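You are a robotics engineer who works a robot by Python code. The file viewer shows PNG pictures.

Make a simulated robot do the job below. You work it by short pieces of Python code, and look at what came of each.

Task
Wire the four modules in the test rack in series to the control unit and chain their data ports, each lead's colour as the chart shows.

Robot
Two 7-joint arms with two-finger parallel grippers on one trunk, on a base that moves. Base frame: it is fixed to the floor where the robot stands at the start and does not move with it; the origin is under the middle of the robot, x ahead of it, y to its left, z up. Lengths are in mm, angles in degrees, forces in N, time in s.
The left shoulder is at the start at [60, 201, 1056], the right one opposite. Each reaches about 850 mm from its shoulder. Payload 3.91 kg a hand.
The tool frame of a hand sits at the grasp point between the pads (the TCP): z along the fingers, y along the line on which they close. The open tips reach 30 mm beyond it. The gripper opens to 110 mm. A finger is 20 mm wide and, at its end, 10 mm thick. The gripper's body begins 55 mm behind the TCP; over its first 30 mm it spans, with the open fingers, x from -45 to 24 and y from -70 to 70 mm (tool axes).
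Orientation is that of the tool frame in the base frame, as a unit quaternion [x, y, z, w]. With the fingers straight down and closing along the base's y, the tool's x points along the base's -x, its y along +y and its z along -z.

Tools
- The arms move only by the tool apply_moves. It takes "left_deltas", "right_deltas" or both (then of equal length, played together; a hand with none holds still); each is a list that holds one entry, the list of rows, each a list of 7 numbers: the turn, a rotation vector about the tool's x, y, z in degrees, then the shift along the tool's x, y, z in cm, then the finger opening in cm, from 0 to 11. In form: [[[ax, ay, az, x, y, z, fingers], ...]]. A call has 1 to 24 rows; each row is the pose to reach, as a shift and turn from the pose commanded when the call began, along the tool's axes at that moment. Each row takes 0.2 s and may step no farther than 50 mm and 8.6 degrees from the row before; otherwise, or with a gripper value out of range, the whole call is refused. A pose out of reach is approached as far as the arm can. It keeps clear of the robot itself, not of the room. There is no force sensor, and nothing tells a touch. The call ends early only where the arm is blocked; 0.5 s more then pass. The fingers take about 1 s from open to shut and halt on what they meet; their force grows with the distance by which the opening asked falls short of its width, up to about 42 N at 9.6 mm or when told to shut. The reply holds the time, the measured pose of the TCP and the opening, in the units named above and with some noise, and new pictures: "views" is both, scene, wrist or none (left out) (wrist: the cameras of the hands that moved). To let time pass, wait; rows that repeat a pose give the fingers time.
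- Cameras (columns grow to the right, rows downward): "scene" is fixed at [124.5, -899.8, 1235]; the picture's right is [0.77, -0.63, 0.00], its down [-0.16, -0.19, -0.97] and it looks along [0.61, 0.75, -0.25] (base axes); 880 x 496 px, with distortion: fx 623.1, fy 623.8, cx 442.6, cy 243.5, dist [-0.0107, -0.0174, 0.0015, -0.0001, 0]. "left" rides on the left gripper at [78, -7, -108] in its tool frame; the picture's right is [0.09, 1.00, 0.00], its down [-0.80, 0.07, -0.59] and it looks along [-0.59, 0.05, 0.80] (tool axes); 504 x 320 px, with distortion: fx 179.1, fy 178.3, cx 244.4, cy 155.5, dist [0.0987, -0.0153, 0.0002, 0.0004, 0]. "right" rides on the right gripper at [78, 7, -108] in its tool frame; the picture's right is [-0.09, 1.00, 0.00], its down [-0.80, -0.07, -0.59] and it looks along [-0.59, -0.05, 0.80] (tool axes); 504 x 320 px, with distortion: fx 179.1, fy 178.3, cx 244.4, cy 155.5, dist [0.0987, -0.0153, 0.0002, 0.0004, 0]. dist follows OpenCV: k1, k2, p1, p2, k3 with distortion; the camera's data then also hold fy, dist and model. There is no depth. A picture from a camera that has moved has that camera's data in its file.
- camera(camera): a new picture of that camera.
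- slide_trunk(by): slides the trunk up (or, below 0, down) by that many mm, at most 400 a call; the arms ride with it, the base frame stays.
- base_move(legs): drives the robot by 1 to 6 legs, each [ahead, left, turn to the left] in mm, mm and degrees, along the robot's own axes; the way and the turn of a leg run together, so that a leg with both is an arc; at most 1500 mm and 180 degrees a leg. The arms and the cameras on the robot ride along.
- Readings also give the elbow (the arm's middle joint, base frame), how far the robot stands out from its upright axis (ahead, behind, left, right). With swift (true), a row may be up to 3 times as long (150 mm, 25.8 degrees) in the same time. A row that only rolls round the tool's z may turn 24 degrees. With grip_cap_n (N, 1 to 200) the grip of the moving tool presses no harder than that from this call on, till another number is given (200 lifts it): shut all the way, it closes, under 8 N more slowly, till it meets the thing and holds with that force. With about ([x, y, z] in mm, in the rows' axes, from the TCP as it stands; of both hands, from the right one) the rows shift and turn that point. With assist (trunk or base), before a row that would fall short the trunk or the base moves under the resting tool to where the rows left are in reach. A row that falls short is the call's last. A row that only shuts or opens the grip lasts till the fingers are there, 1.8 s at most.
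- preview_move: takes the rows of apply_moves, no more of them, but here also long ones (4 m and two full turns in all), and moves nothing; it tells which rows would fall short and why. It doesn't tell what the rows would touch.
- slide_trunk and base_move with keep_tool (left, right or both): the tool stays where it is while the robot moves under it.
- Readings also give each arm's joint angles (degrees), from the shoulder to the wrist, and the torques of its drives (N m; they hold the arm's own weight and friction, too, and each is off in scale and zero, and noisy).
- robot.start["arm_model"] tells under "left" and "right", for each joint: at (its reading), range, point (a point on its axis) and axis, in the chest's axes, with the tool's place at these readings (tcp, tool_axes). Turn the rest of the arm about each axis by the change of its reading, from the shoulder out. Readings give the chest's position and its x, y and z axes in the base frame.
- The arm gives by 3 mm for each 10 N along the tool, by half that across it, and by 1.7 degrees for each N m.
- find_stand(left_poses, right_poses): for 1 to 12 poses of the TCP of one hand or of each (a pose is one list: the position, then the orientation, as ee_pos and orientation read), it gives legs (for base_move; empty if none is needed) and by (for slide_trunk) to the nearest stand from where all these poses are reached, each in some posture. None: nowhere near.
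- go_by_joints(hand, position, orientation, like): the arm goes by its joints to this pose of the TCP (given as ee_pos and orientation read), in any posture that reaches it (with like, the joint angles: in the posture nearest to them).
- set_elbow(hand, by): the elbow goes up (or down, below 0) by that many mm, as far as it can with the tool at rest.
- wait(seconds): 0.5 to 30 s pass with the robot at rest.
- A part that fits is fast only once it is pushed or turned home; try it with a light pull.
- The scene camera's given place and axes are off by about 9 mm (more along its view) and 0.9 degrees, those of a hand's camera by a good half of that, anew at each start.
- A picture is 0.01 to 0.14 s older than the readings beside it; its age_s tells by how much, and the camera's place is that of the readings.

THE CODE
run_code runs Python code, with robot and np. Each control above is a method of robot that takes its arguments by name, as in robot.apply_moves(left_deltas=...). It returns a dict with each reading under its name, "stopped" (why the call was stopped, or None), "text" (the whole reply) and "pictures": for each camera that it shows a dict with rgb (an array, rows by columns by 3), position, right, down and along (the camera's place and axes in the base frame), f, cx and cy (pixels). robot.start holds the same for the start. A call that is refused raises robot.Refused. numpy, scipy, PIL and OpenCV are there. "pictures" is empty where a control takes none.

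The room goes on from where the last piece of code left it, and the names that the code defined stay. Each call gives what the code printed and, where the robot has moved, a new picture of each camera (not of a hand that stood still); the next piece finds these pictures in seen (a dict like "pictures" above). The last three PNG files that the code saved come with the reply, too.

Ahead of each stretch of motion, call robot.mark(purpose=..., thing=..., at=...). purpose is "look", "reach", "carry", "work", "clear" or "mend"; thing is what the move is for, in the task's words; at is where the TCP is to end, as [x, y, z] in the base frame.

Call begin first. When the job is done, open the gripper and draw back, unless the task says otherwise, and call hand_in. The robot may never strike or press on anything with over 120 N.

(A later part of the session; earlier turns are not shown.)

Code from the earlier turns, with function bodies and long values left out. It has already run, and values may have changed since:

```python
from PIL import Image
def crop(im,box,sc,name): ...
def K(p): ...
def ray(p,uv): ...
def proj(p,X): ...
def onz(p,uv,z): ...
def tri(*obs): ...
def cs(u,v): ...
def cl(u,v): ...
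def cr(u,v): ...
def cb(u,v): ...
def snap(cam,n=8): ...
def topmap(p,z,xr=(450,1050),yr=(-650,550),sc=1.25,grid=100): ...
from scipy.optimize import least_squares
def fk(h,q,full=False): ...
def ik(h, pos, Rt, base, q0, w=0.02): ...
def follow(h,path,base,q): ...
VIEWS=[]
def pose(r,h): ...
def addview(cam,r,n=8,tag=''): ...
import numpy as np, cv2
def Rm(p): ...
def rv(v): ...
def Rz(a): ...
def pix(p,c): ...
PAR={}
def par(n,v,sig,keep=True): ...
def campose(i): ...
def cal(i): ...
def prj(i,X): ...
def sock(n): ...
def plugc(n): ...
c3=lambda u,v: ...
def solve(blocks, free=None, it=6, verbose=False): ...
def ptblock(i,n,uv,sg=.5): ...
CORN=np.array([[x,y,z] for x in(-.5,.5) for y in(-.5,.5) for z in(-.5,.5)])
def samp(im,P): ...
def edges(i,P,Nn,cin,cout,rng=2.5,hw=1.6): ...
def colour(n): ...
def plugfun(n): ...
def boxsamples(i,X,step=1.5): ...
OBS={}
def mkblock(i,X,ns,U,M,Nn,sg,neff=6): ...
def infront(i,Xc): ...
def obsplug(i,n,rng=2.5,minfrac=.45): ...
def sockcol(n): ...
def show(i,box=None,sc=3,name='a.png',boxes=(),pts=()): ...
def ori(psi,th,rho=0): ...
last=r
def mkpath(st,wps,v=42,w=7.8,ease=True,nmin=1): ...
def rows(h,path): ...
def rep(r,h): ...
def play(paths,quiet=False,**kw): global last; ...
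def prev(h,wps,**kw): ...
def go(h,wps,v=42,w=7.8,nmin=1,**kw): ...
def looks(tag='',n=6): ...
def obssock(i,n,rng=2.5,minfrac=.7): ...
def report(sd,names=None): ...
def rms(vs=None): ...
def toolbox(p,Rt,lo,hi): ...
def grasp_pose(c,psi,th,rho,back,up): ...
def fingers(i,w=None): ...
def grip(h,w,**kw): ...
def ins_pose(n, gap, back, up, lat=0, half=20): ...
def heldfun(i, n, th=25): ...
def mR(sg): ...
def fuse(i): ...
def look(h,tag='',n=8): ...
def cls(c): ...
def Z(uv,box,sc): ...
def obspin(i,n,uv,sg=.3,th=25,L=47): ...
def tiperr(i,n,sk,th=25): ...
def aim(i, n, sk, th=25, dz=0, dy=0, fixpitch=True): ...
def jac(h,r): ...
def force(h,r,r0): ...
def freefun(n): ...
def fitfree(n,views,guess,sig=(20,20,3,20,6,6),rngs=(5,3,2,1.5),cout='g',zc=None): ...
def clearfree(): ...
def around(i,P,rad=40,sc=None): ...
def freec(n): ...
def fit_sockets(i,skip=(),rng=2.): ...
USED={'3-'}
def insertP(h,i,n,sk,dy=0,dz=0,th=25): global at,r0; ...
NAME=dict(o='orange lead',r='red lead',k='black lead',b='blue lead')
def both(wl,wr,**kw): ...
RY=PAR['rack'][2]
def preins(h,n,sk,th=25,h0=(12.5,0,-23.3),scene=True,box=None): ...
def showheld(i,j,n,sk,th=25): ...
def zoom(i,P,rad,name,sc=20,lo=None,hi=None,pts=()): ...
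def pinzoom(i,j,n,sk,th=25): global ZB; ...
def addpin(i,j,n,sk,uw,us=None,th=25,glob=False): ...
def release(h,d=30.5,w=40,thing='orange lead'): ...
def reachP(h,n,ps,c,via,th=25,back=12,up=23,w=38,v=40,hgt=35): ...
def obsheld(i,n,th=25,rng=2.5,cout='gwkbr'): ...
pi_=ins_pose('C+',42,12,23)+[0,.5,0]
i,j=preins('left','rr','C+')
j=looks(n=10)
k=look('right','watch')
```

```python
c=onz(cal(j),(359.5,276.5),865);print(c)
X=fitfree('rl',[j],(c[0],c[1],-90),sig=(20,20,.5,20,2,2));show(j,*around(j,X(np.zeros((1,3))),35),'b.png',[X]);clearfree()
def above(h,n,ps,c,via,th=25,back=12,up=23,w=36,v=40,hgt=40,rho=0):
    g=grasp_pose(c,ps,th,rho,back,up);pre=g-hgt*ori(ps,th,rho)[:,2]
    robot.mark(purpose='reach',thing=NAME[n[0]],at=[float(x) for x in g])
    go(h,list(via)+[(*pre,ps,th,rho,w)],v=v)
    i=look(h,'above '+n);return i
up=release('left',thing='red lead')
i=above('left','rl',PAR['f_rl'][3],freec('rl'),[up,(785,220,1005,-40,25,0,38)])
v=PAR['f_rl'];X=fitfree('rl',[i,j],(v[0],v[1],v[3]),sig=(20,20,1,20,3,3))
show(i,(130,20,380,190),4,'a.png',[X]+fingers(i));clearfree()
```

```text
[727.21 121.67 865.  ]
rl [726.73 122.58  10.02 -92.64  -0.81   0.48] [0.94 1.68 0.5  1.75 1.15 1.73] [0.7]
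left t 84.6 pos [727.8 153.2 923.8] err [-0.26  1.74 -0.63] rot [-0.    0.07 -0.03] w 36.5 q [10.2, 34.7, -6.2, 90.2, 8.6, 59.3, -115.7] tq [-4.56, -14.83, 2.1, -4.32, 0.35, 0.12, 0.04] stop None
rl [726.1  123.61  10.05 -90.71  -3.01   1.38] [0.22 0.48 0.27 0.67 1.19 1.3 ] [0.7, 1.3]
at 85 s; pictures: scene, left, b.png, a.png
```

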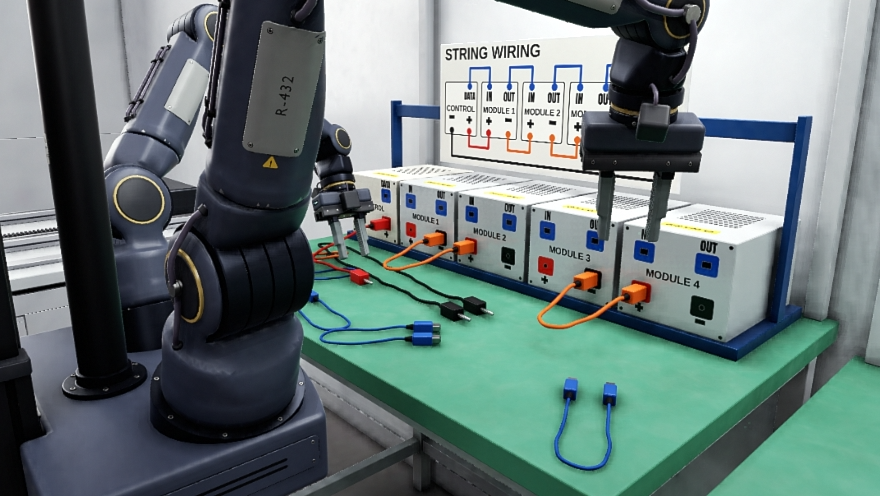

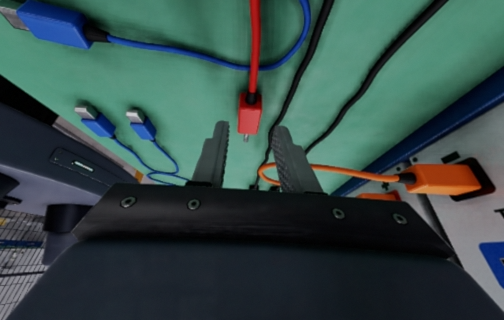

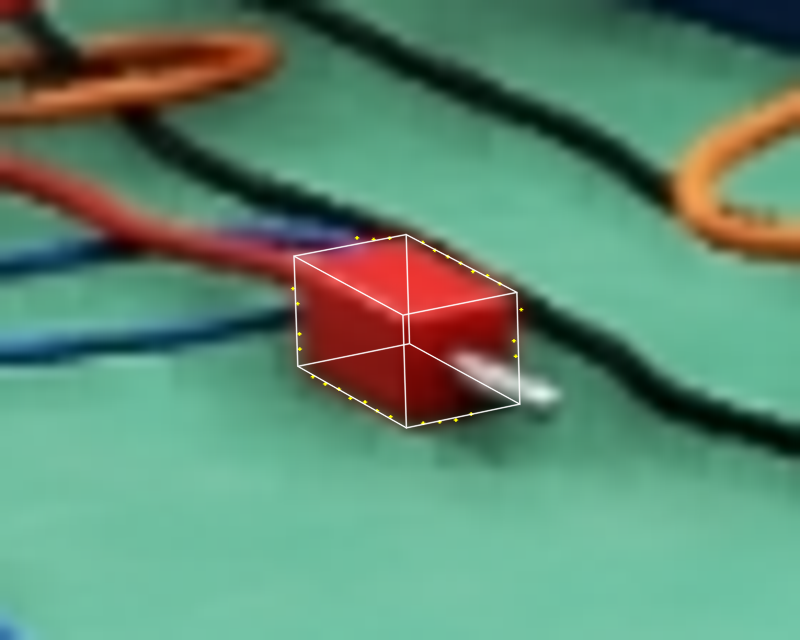

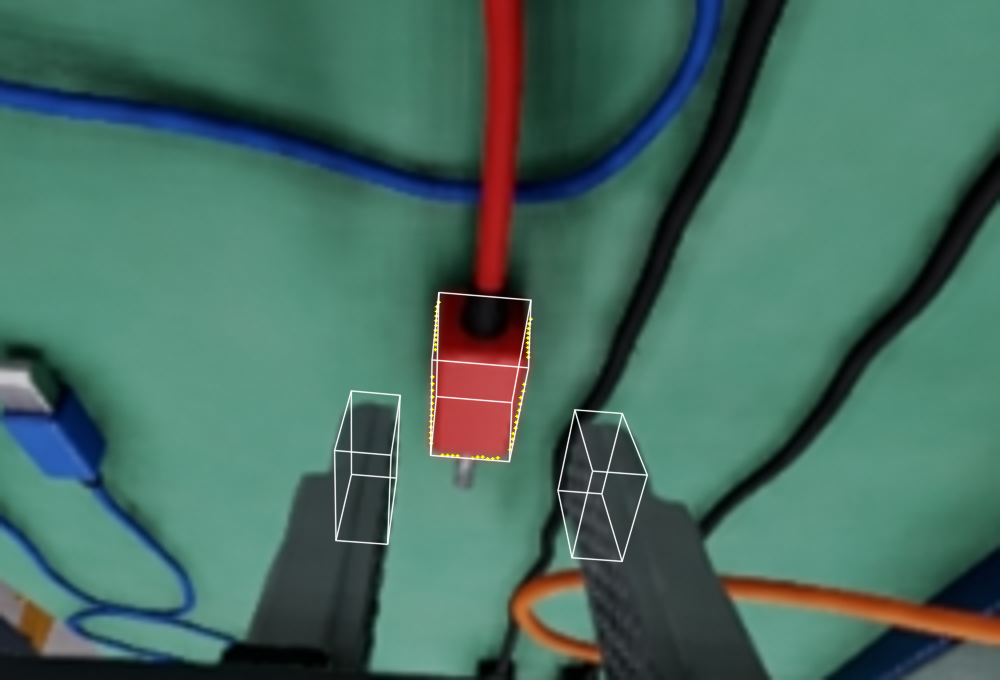

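```python
def descend(h,n,ps,c,th=25,back=12,up=23,w=32,rho=0,dz=0):
    g=grasp_pose(c,ps,th,rho,back,up)+[0,0,dz]
    i=max(k for k,p in enumerate(VIEWS) if p['cam']==h)
    off=VIEWS[i]['tcp']+PAR['v%d'%i][:3]-VIEWS[i]['cmd'][:3];off[2]=0
    go(h,[(*(g-off*.6),ps,th,rho,w)],v=18);return grip(h,0)
c=freec('rl');c[2]=PAR['table'][0]+10
descend('left','rl',PAR['f_rl'][3],c,w=31)
pi_=ins_pose('1+',42,12,23)+[0,.3,0]
robot.mark(purpose='carry',thing='red lead',at=[float(x) for x in ins_pose('1+',0,12,23)])
go('left',[(735,145,935,-80,25,0,0),(790,170,960,-35,25,0,0),(*pi_,RY+.3,25,0,0)],v=36,w=7.5)
i,j=preins('left','rl','1+');pinzoom(i,j,'rl','1+')
```

```text
left t 85.9 pos [724.9 134.8 889.6] err [-1.42  0.11  1.44] rot [-0.16  0.18  0.01] w 31.7 q [10.5, 37.7, -5.6, 93.7, 9.8, 52.1, -114.9] tq [-5.28, -15.27, 1.7, -3.81, 0.25, 0.19, 0.09] stop None
left t 86.6 pos [725.  135.3 890.1] err [-1.32  0.61  1.94] rot [-0.14  0.19  0.09] w 21.1 q [10.5, 37.7, -5.6, 93.6, 9.8, 52.3, -114.9] tq [-4.71, -14.52, 2.08, -3.89, 0.29, 0.16, 0.03] stop None
left t 89.9 pos [838.1 202.4 943.8] err [0.95 1.   2.09] rot [ 0.33 -0.31 -0.05] w 21.1 q [-16.9, 40.7, -38.1, 88.7, 18.2, 28.5, -25.0] tq [-5.14, -13.36, -0.18, -5.53, 0.17, -0.35, 0.02] stop None
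52 53 ['C-']
v52 [ 0.52 -0.39  0.51  0.03 -0.01 -0.01] [0.38 0.44 0.27 0.05 0.06 0.05]
h_rl [ 13.11  -0.15 -25.34   0.95  -0.55  -0.12] [0.45 0.18 0.38 1.24 0.58 0.77]
{(52, 'C-'): 0.6, (52, 'hrl'): 0.9, (53, 'hrl'): 0.9}
tip [-9.18  0.76  0.77] front [-38.95   0.96   0.1 ] yaw -0.39 pitch 1.28
(357, 207, 421, 259) 12.5
  mark [304. 296.]
  mark [273. 380.]
  mark [290. 307.]
  mark [379. 298.]
at 90 s; pictures: scene, left, a.png, b.png, c.png
```

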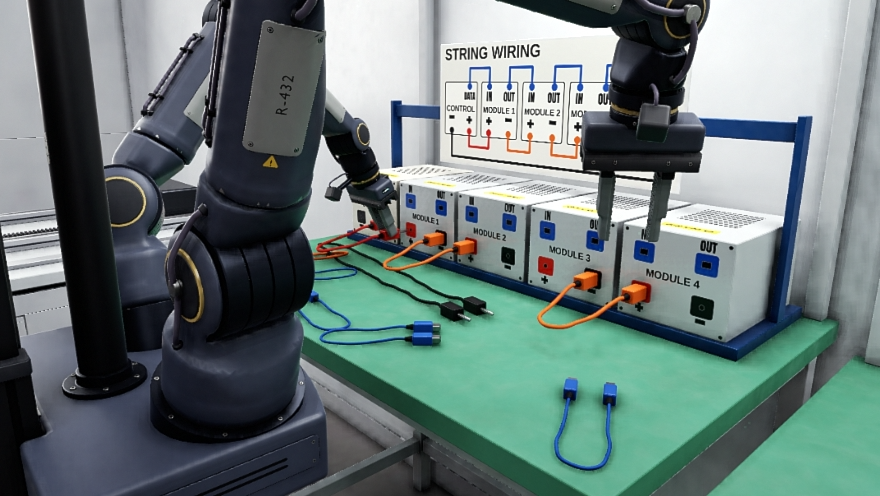

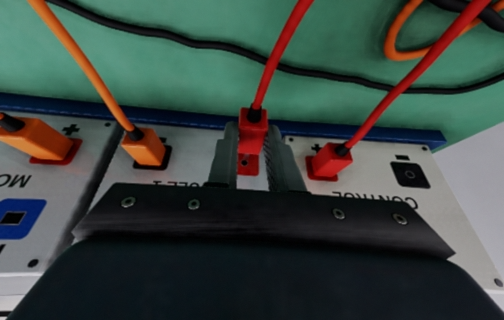

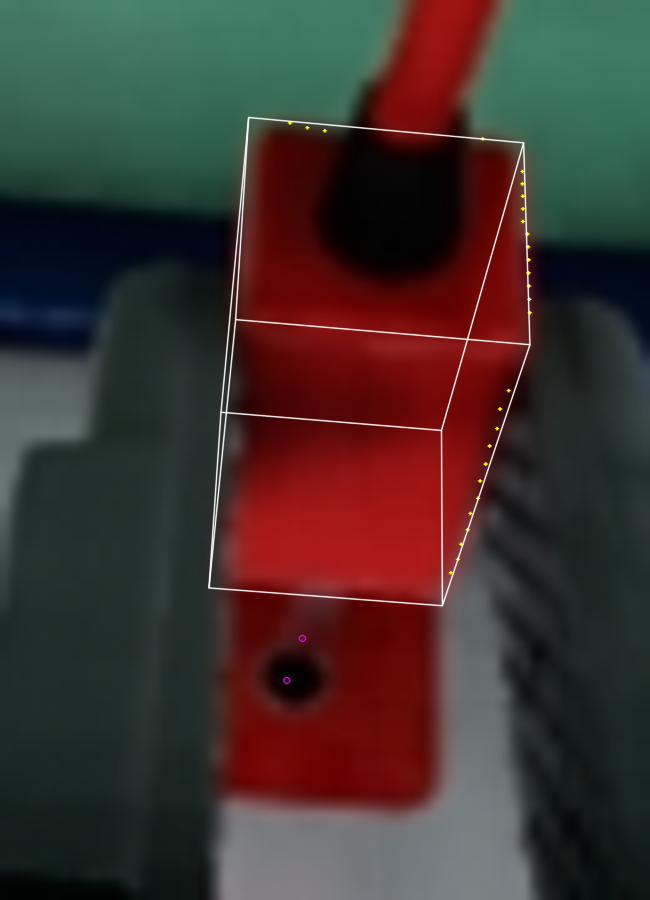

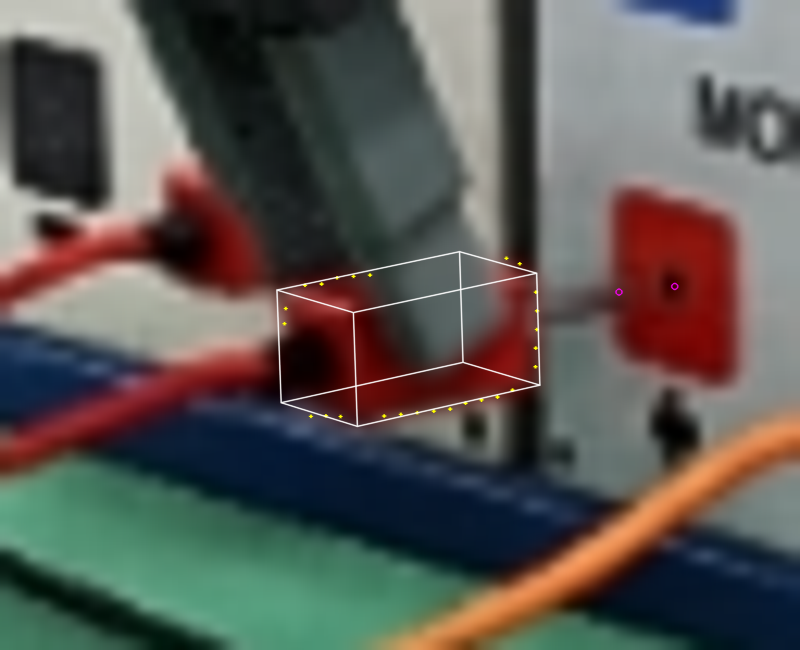

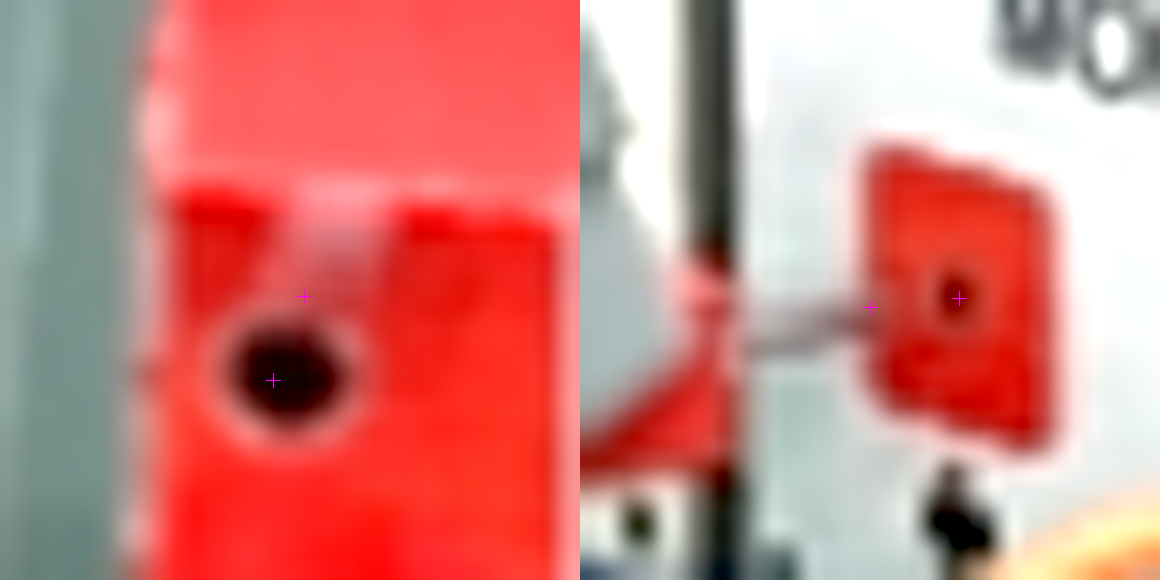

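```python
def addhole(i,sk,uw,sg=.12):
    uv=Z(uw,ZB[0],20);OBS[(i,'hole'+sk)]=(lambda:(prj(i,sock(sk))[0]-uv)/sg,['rack','sock','table','s'+sk,'cam_'+VIEWS[i]['cam'],'v%d'%i],3.,1.)
addhole(i,'1+',(287,375));print(obssock(i,'2I',2,.5))
addpin(i,j,'rl','1+',(322,272),(290,317))
pinzoom(i,j,'rl','1+');showheld(i,j,'rl','1+')
```

```text
0.5833333333333334
v52 [ 0.33 -1.1   0.92 -0.   -0.01  0.06] [0.09 0.15 0.11 0.03 0.06 0.04]
h_rl [ 13.07   0.04 -25.7   -0.45   0.28   0.05] [0.4  0.12 0.3  0.45 0.19 0.71]
{(52, 'C-'): 0.5, (52, 'hrl'): 1.0, (53, 'hrl'): 0.9, (52, 'hole1+'): 1.1, (52, '2I'): 0.6, (52, 'pinrl'): 0.2, (53, 'pinrl'): 0.2}
tip [-9.45  1.04 -0.4 ] front [-39.23   0.77  -0.33] yaw 0.52 pitch -0.13
  mark [301. 293.]
  mark [264. 397.]
  mark [307. 296.]
  mark [399. 278.]
(357, 207, 421, 259) 12.5
at 90 s; pictures: c.png, a.png, b.png
```

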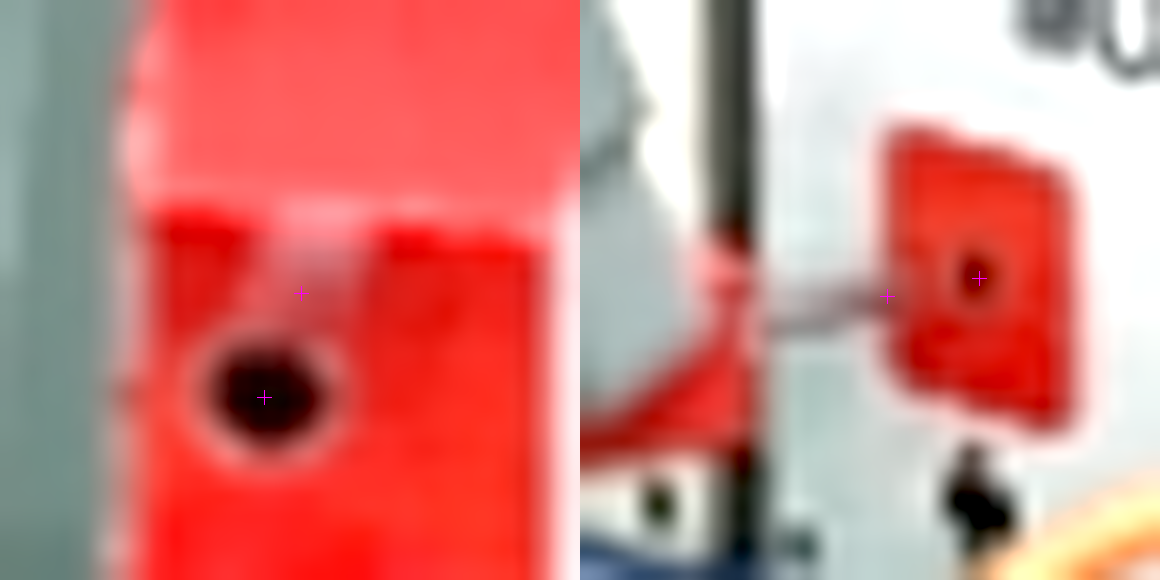

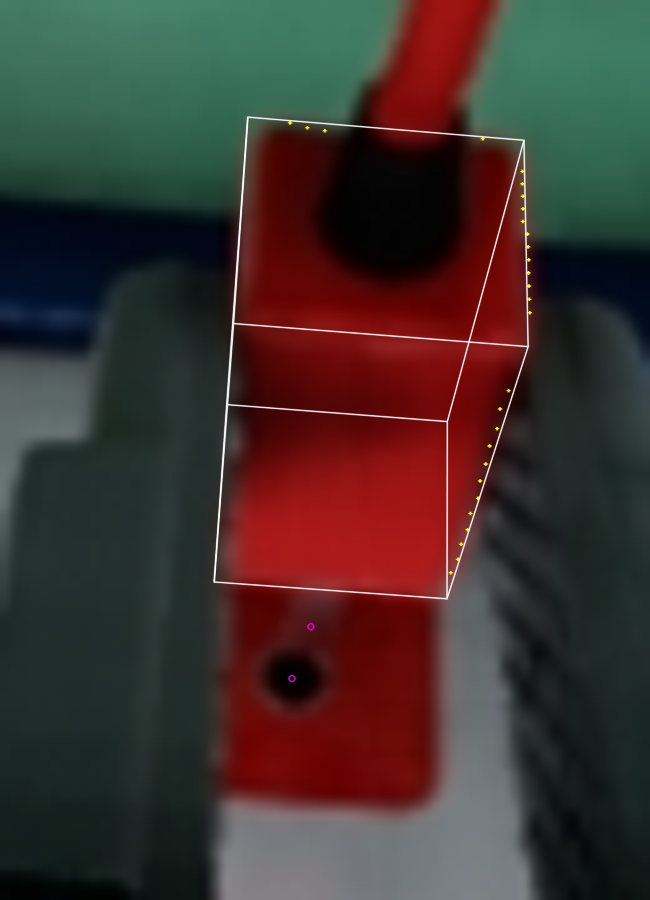

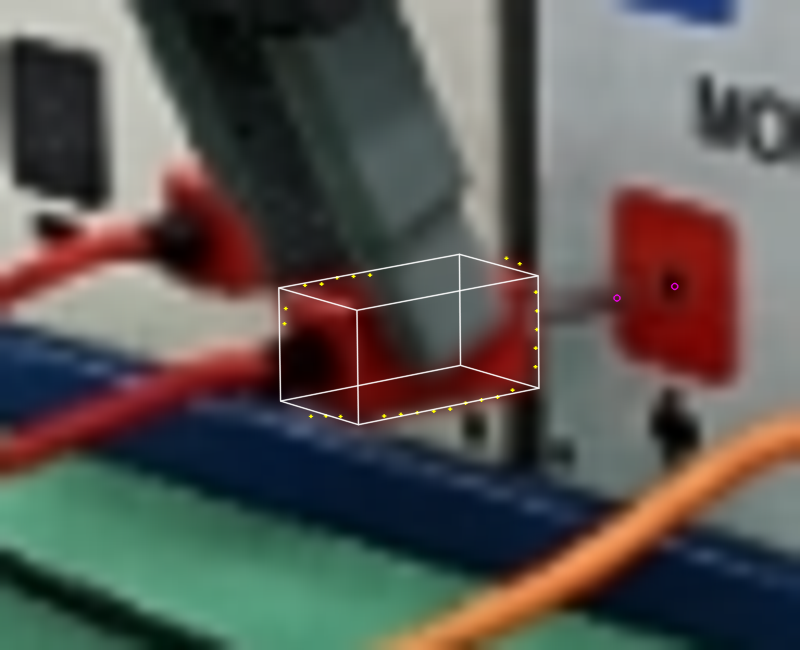

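```python
insertP('left',i,'rl','1+',dy=.1)
# shape of the data plug and port, from the close pictures so far
show(41 if False else [k for k,p in enumerate(VIEWS) if p['tag']=='at rr'][0],(390,30,504,140),8,'b.png')
show(5,(430,90,504,150),12,'c.png',[],[sock('3O')])
```

```text
tip [-9.45  1.04 -0.4 ] front [-39.23   0.77  -0.33] yaw 0.52 pitch -0.13
F entry [-0.43 -0.04 -0.71]
left t 92.3 pos [877.3 204.8 943.1] err [-6.15  0.39  1.13] rot [-0.09  0.77 -0.08] w 21.1 q [-13.8, 46.3, -36.7, 77.7, 18.7, 34.2, -23.6] tq [-6.73, -14.3, 0.64, -9.71, 0.66, -3.06, 0.05] stop None
F home [15.87  0.82 -2.13]
54 ['C-']
{(54, 'C-'): 0.4, (54, 'hrl'): 0.7}
tip [30.06  0.61 -0.41] front [ 0.28  0.62 -0.21] yaw -0.02 pitch -0.39
at 92 s; pictures: scene, left, a.png, b.png, c.png
```

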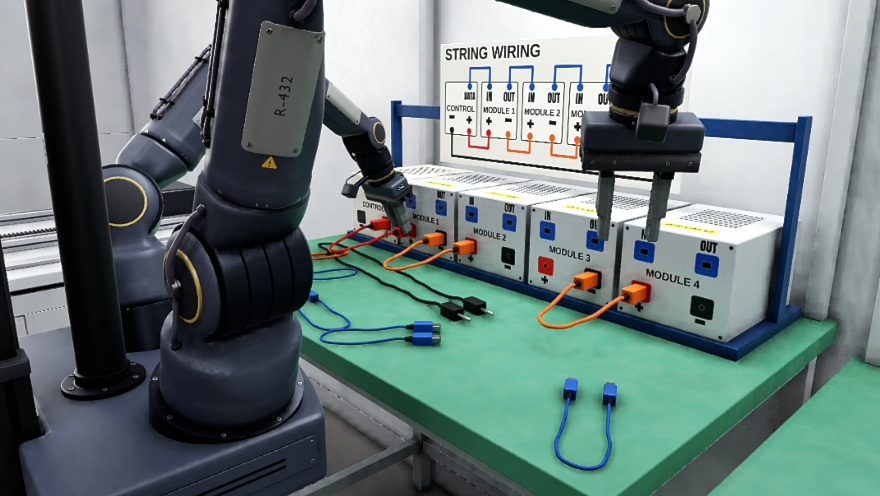

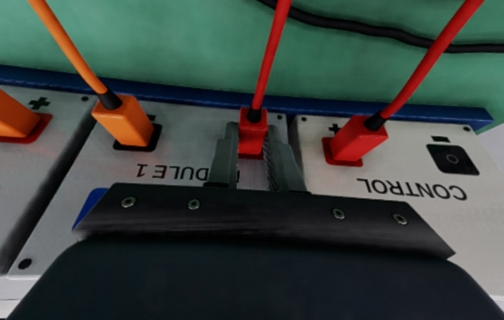

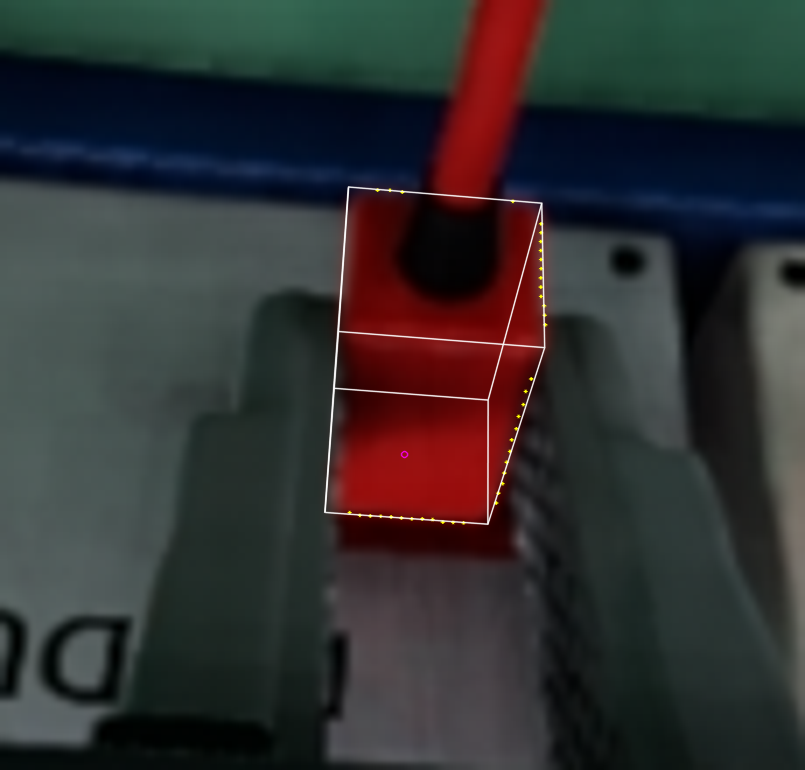

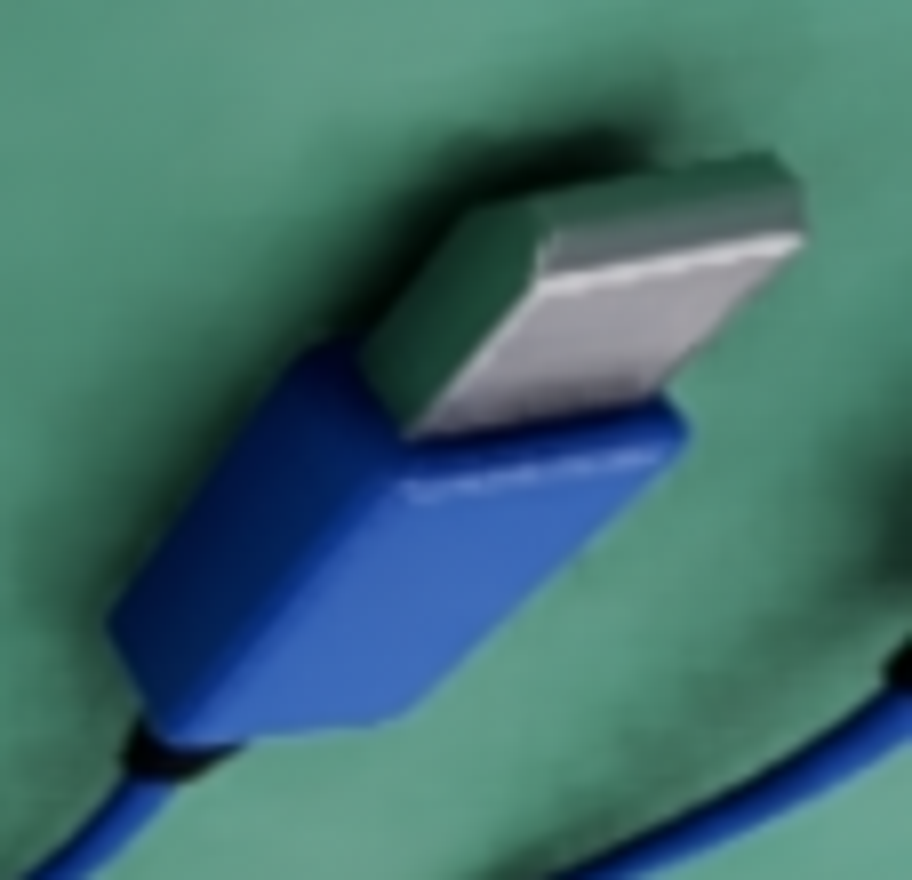

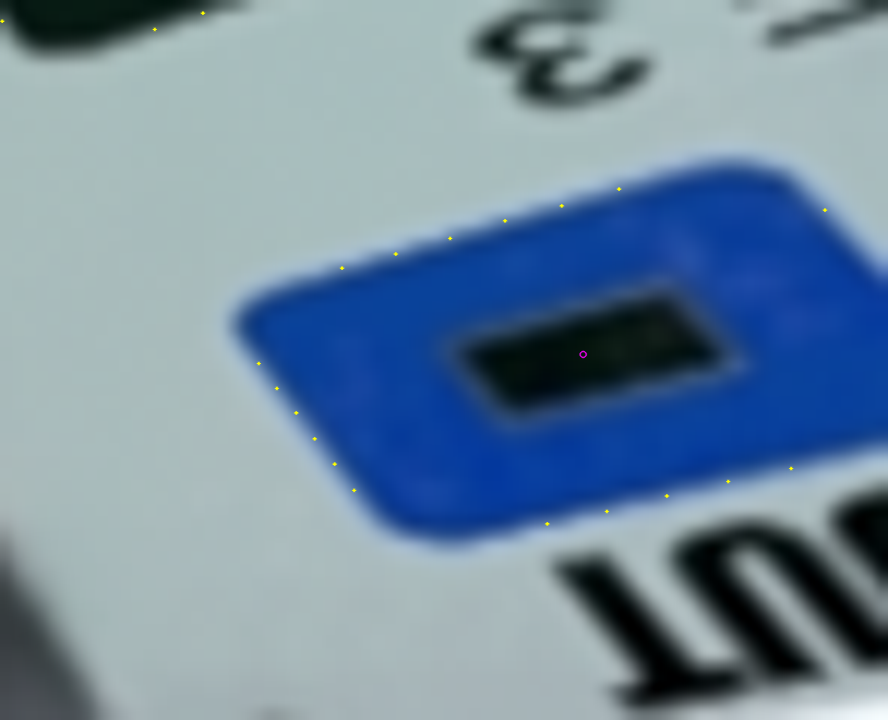

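```python
kk=[k for k,p in enumerate(VIEWS) if p['tag']=='at rr'][0]
v=PAR['p_b4l'];X=fitfree('b4l',[kk],v,sig=(3,3,.3,3,1,1));clearfree()
pts={(1,1,1):(540,283),(1,-1,1):(803,235),(1,-1,-1):(770,155),(0,1,1):(410,435),(0,1,-1):(360,355)}
def shell(d,k): return X(np.array([[.5+k[0]*d[0]/PAR['dimD'][0],k[1]*d[1]/2/PAR['dimD'][1],k[2]*d[2]/2/PAR['dimD'][2]]]))
for sg in(1,-1):
    r_=least_squares(lambda d:np.concatenate([prj(kk,shell(d,(k[0],sg*k[1],k[2])))[0]-Z(uv,(390,30),8) for k,uv in pts.items()]),[12,12,9]);print(r_.x,r_.fun)
Rr=Rz(PAR['rack'][2])
for uv in((455,350),(668,290),(735,362),(510,417)):
    o,d=ray(cal(5),Z(uv,(430,90),12));n_=Rr[:,0];P=o+d*((sock('3O')-o)@n_)/(d@n_);print(Rr.T@(P-sock('3O')))
for it in range(1):
    sd=solve(list(OBS.values()),it=3)
report(sd,['cam_left','cam_right','cam_scene','rack','table','sock','dimD','p_b1l','p_b1r','p_b2f','p_b2n'])
base=(258,-131.5,3.4,1056.5)
follow('left',[((860,200,1000),4,25),((700,230,1040),90,20),(grasp_pose(plugc('b1l'),172,15,0,8,25.5),172,15),((720,260,1030),90,15),(ins_pose('1I',0,8,25.5,0,15),4,15),(ins_pose('CD',0,8,25.5,0,15),4,15)],base,last['left_joint angles'])
```

```text
b4l [ 699.18 -439.61    6.76   40.56    1.26   -0.33] [0.18 0.45 0.28 0.64 0.66 0.89] [1.9]
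[14.43 10.31  7.64] [-2.29 -1.68 -2.27 -3.46 -6.95 -3.95 -3.14  2.56 -2.71  2.83]
[ 14.43 -10.31   7.64] [-2.29 -1.68 -2.27 -3.46 -6.95 -3.95 -3.14  2.56 -2.71  2.83]
[-0.   -6.15 -3.75]
[ 0.    6.68 -4.12]
[0.   6.82 4.55]
[ 0.   -6.14  4.43]
cam_scene [4.09 1.02 2.03 0.1  0.97 0.51] [0.72 0.81 0.68 0.03 0.04 0.03]
cam_left [-5.62  3.15  1.72 -0.03 -0.16  0.13] [0.23 0.5  0.38 0.06 0.04 0.03]
cam_right [ 0.03  3.34  0.46  0.02  0.5  -0.13] [0.26 0.48 0.34 0.05 0.04 0.03]
table [855.5] [0.53]
rack [928.33 -32.04   4.2 ] [0.26 0.22 0.03]
sock [189.82  99.88  63.46 128.22] [0.12 0.17 0.17 0.18]
dimD [29.16 15.92 13.67] [0.18 0.12 0.14]
p_b2n [555.3   85.36  88.93] [0.35 0.37 1.15]
p_b2f [603.27  84.48  88.52] [0.34 0.36 1.19]
p_b1r [600.98 189.64 171.36] [0.5  0.4  2.17]
p_b1l [607.87 237.15 171.88] [0.52 0.43 2.33]
left (700, 230, 1040) 90 20 q [-51.27  51.96 -88.57  94.69  19.52  60.41  54.74] err 0 elbow [ 478.36  -40.03 1323.78]
left [615.8  236.04 887.83] 172 15 q [-33.35  69.51 -86.51 105.04  47.14  66.78 108.21] err 0 elbow [ 576.21  -33.56 1227.84]
left (720, 260, 1030) 90 15 q [-40.99  49.8  -83.32  87.91  22.1   62.9   50.92] err 0 elbow [ 504.31    0.97 1319.94]
left [ 887.82  205.37 1009.21] 4 15 q [-17.3   50.81 -47.37  59.15  21.15  61.49 -19.93] err 0 elbow [ 554.55   88.37 1284.3 ]
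left [ 881.22  295.05 1009.2 ] 4 15 q [ -5.43  50.87 -45.64  51.17  22.89  65.78 -28.03] err 0 elbow [ 562.53  138.71 1265.81]
at 92 s; pictures: none, as the robot has not moved
```

```python
body={(1,1,1):(400,490),(1,-1,1):(695,435),(-1,1,1):(170,745),(-1,-1,1):(410,718),(-1,1,-1):(103,622),(1,1,-1):(315,335)}
def mk(v):
    c=np.array([v[0],v[1],PAR['table'][0]+7]);R_=Rz(v[2])
    return (lambda U:c+(U*[30,16,14])@R_.T),(lambda U:c+((U+[.5,0,0])*v[3:6]+[15,0,0])@R_.T)
for sg in(1,-1):
    def f(v):
        Xb,Xs=mk(v)
        return np.concatenate([prj(kk,Xb(np.array([k])*[.5,.5*sg,.5]))[0]-Z(uv,(390,30),8) for k,uv in body.items()]+[prj(kk,Xs(np.array([[k[0]-.5,.5*sg*k[1],.5*k[2]]])))[0]-Z(uv,(390,30),8) for k,uv in pts.items()])
    r_=least_squares(f,[*PAR['p_b4l'],12,12,8]);print(r_.x,r_.fun.round(1),r_.cost)
    if sg==1 or r_.cost<best.cost: best=r_
print(PAR['p_b4l'])
show(kk,(390,30,504,140),8,'b.png',mk(best.x))
v=[*PAR['p_b3l'],*best.x[3:]];v2=[*PAR['p_b3r'],*best.x[3:]];j=looks(n=12)
show(j,(395,310,455,355),16,'c.png',[*mk(np.array(v)),*mk(np.array(v2))])
```

```text
[ 699.44 -440.01   35.82   11.38   11.73    6.73] [-1.3 -1.3  5.  -1.4 -2.   1.6  0.4  1.2 -1.2  1.5 -1.7  0.8 -0.4 -0.1  1.7 -0.9 -2.2  0.3 -0.2 -0.   0.6  1.7] 29.26827686680442
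[ 695.88 -434.81   14.01   10.48  -13.96    5.83] [ 31.9  -1.7 -35.9   2.6   3.5   2.4 -50.4   3.7   4.    2.3  29.1   0.1   6.5  -2.2   2.8   6.4   0.1   8.8  -1.8  -2.6  -0.4   0.2] 2970.5595406365846
[ 699.42 -438.72   35.66]
at 92 s; pictures: b.png, c.png
```

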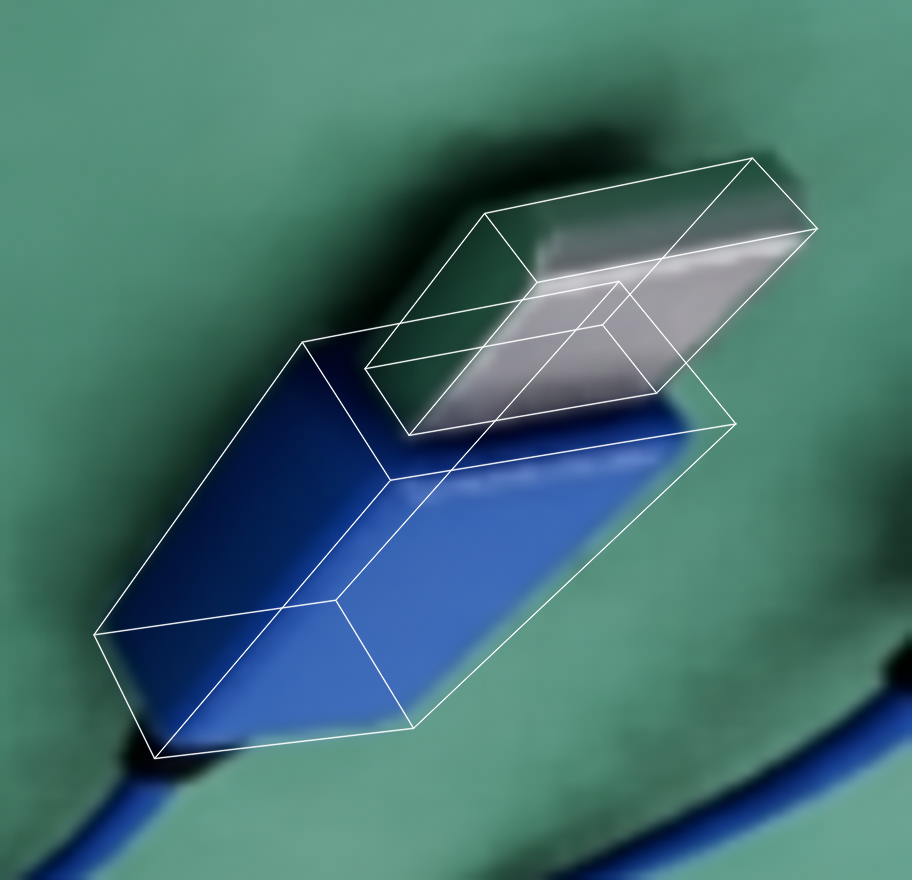

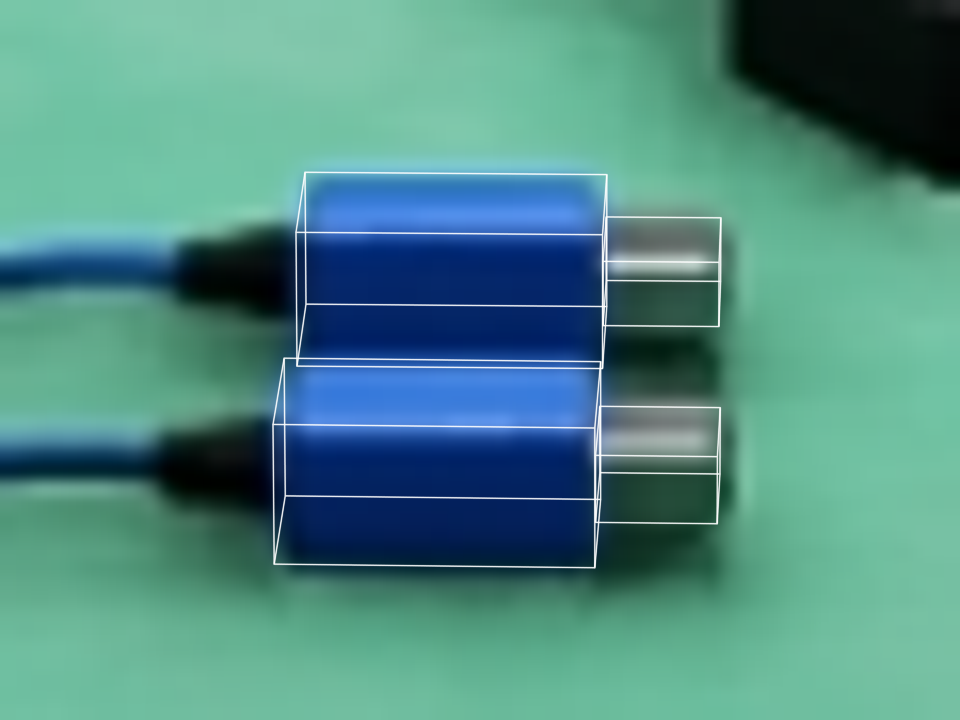

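```python
TIPD=28/PAR['dimD'][0]
ps=PAR['p_b1l'][2];g=grasp_pose(plugc('b1l'),ps,15,0,8,25.5)
prev('left',[(860,205,980,4,25,0,38),(720,225,1020,85,20,0,34),(*(g+[10,0,38]),ps,15,0,32),(*g,ps,15,0,32),(650,240,990,160,15,0,32),(740,260,1050,90,15,0,32),(*ins_pose('1I',-5,8,25.5,0,15),4,15,0,32)])
up=release('left',thing='red lead')
i=above('left','b1l',ps,plugc('b1l'),[up,(730,222,1015,80,20,0,34)],th=15,back=8,up=25.5,w=32)
Xs=[fitfree(n,[i],PAR['p_'+n],sig=(5,5,.3,5,.5,.5)) for n in('b1l','b1r')]
show(i,(130,20,380,190),4,'a.png',Xs+fingers(i));clearfree()
```

```text
48 rows: every row is in reach
left t 98.5 pos [624.8 236.5 928.5] err [-1.24  1.94  2.03] rot [ 0.31 -0.16 -0.02] w 32.6 q [-36.2, 67.5, -91.7, 102.7, 44.0, 72.6, 109.2] tq [-4.67, -12.09, -5.32, -2.85, -0.29, 0.1, 0.02] stop None
b1l [607.   237.23   7.04 172.3   -0.01  -0.21] [0.82 0.14 0.3  0.74 0.5  0.46] [0.6]
b1r [599.87 190.06   7.05 172.5   -0.01  -0.09] [0.48 0.16 0.3  0.96 0.49 0.49] [1.0]
at 99 s; pictures: scene, left, a.png
```

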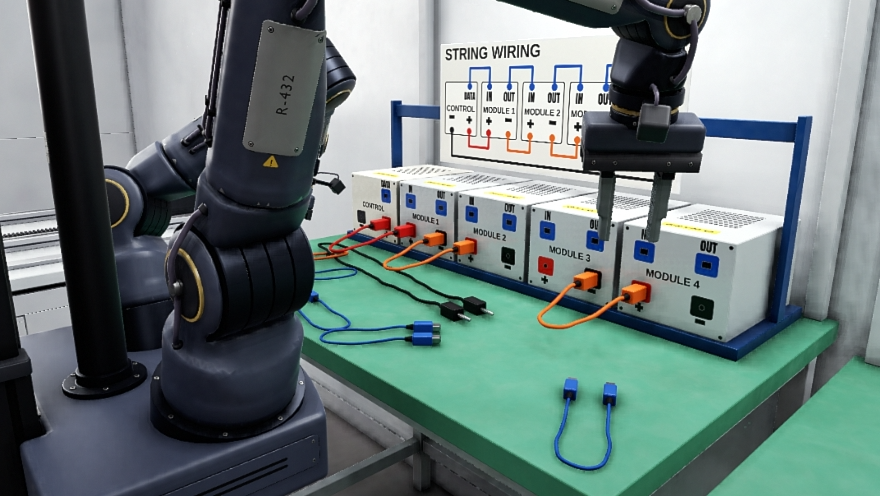

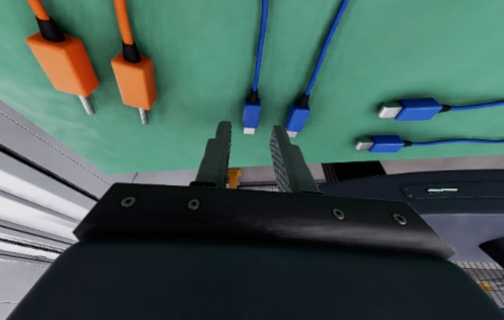

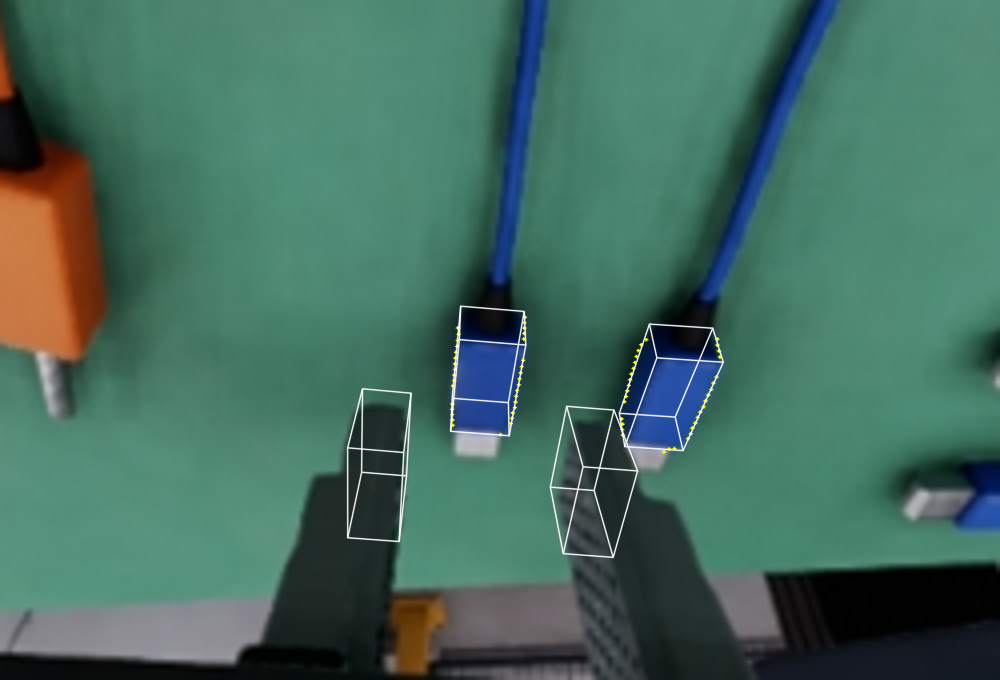

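```python
for k,p in enumerate(VIEWS):
    if p['cam']=='left' and 'cmd' in p and not p['tag'].startswith('home'): print(k,p['tag'],p['tcp']+PAR['v%d'%k][:3]-p['cmd'][:3])
c=freec('b1l');c[2]=PAR['table'][0]+7
descend('left','b1l',PAR['f_b1l'][3],c,th=15,back=8,up=25.5,w=30,dz=-1)
i=look('left','grasp b1l');par('h_b1l',[8,0,-25.5,0,0,0],[1.5,.5,1.2,2,1,1],keep=False)
show(i,(215,95,290,185),9,'a.png',[heldfun(i,'b1l',15)[0]]+fingers(i))
```

```text
27 pre o2r [-1.13  0.46  0.97]
30 pre 1- [ 0.26  0.86 -0.05]
35 at o2l [-0.    1.94  0.11]
36 pre 2+ [ 0.71 -1.03  0.61]
41 at rr [-0.79  0.94  0.48]
46 pre C+ [-0.45  0.66  0.44]
51 above rl [-0.12  1.54 -0.16]
52 pre 1+ [1.38 0.88 1.88]
56 above b1l [-0.73  1.4   2.32]
left t 99.7 pos [614.8 236.  888.9] err [-0.56  0.68  1.9 ] rot [ 0.24 -0.15 -0.09] w 29.8 q [-33.7, 69.7, -87.3, 105.8, 47.6, 66.8, 107.7] tq [-5.04, -11.89, -5.15, -2.4, -0.21, 0.01, 0.02] stop None
left t 100.5 pos [614.9 236.1 888.6] err [-0.46  0.78  1.6 ] rot [0.27 0.07 0.03] w 14.6 q [-33.6, 69.8, -87.3, 105.7, 47.6, 66.8, 107.7] tq [-4.92, -12.04, -5.34, -2.45, -0.23, 0.06, 0.05] stop None
at 101 s; pictures: scene, left, a.png
```

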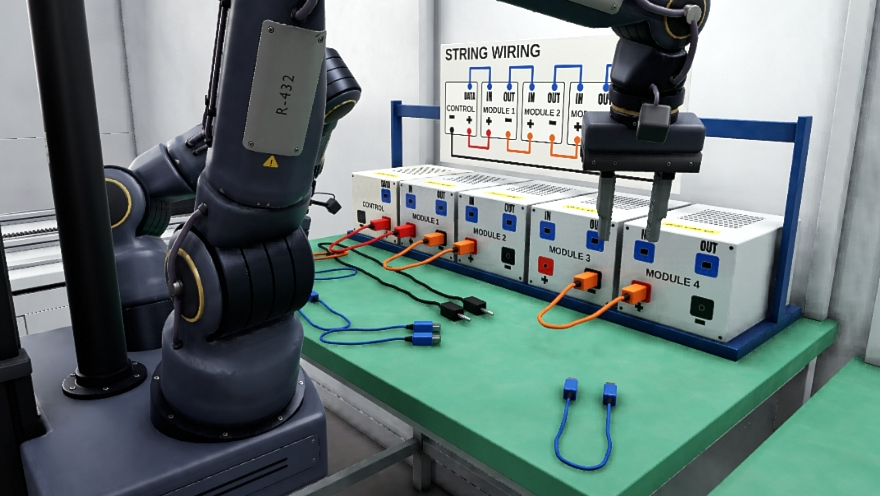

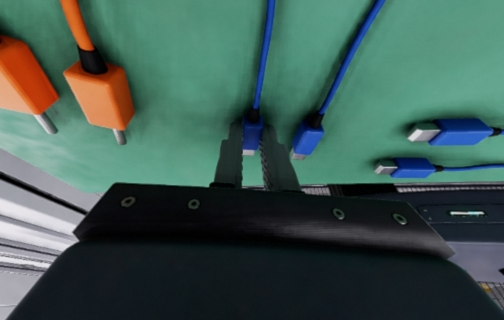

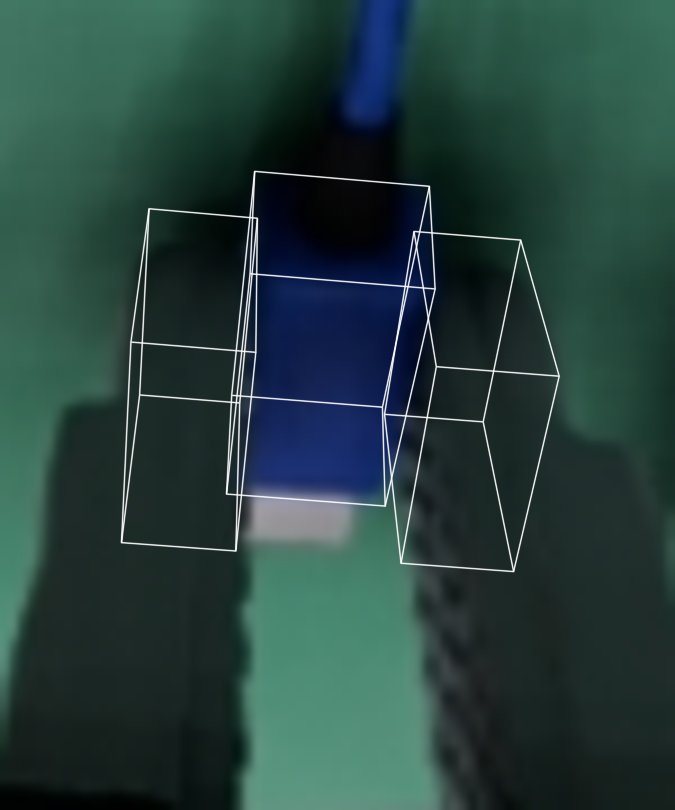

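```python
pi_=ins_pose('1I',24,8,25.5,0,15)-[0,.5,.5]
robot.mark(purpose='carry',thing='blue lead',at=[float(x) for x in ins_pose('1I',0,8,25.5,0,15)])
go('left',[(628,243,955,163,15,0,0),(715,265,1025,90,15,0,0),(805,230,1025,28,15,0,0),(*pi_,RY,15,0,0)],v=38,w=7.5)
def shellfun(i,n,th):
    X,ns=heldfun(i,n,th);d=PAR['dimD']
    return lambda U:X(((U+[.5,0,0])*[28-d[0]/2,12,7.5]+[d[0]/2,0,0])/d)
def portfun(sk): return lambda U:sock(sk)+(U*[0,12.9,8.3])@Rz(PAR['rack'][2]).T
def showD(i,j,n,sk,th=15):
    global ZB
    X=heldfun(i,n,th)[0];tip=X(np.array([[TIPD,0,0]]))[0];out=[];ZB=[]
    for k,rad in((i,17),(j,17)):
        row=[]
        for ov in(0,1):
            box,I=zoom(k,tip,rad,None,sc=20,hi=np.percentile(VIEWS[k]['f32'],90)*1.05,lo=0)
            if ov:
                T=lambda u:tuple(np.round(((np.array(u)-box[:2]+.5)*20-.5)*16).astype(int))
                for F,col in((X,(255,255,0)),(shellfun(i,n,th),(255,0,255)),(portfun(sk),(0,255,0))):
                    pc=prj(k,F(CORN))
                    for a in range(8):
                        for b in range(a):
                            if np.abs(CORN[a]-CORN[b]).sum()<1.01: cv2.line(I,T(pc[a]),T(pc[b]),col,1,cv2.LINE_AA,4)
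            row.append(I[:690,:690])
        ZB.append(box);out.append(np.hstack(row))
    Image.fromarray(out[0]).save('b.png');Image.fromarray(out[1]).save('c.png')
def preinsD(h,n,sk,th=15,h0=(8,0,-26),scene=True,sig=(1.5,.4,1.2,2,.7,.7)):
    i=look(h,'pre '+sk,12);j=looks(n=12);VIEWS[j]['hand']=i;print(i,j,fit_sockets(i,USED|{sk},3))
    par('h_'+n,[*h0,0,0,0],sig,keep=False)
    for it in range(3):
        obsheld(i,n,th,3 if it<2 else 1.5,cout='gw')
        if scene: obsheld(j,n,th,1.5,cout='gw')
        sd=solve([b for k,b in OBS.items() if k[0] in(i,j)],free=['v%d'%i,'h_'+n],it=4)
    report(sd,['h_'+n,'v%d'%i]);rms([i,j]);tiperr(i,n,sk,th)
    show(i,(200,90,310,190),8,'a.png',[heldfun(i,n,th)[0]]);showD(i,j,n,sk,th);return i,j
i,j=preinsD('left','b1l','1I')
```

```text
left t 106.6 pos [ 864.3  204.5 1011. ] err [0.42 1.39 2.29] rot [-0.19 -0.18 -0.03] w 14.3 q [-19.5, 45.5, -46.1, 67.6, 17.8, 57.5, -20.0] tq [-6.21, -15.25, -1.16, -5.87, 0.14, -0.37, 0.03] stop None
58 59 ['C-', 'CD', '1O', '2I']
h_b1l [  8.62  -0.07 -26.1    0.71   0.01   0.42] [0.46 0.15 0.33 1.26 0.54 0.65]
v58 [-0.62 -0.81  0.04 -0.02  0.   -0.  ] [0.08 0.12 0.1  0.03 0.06 0.03]
{(58, 'C-'): 0.7, (58, 'CD'): 0.4, (58, '1O'): 0.4, (58, '2I'): 0.4, (58, 'hb1l'): 0.9, (59, 'hb1l'): 2.5}
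tip [-10.55   0.72   0.91] front [-23.97   0.73   0.7 ] yaw -0.06 pitch 0.92
at 107 s; pictures: scene, left, a.png, b.png, c.png
```

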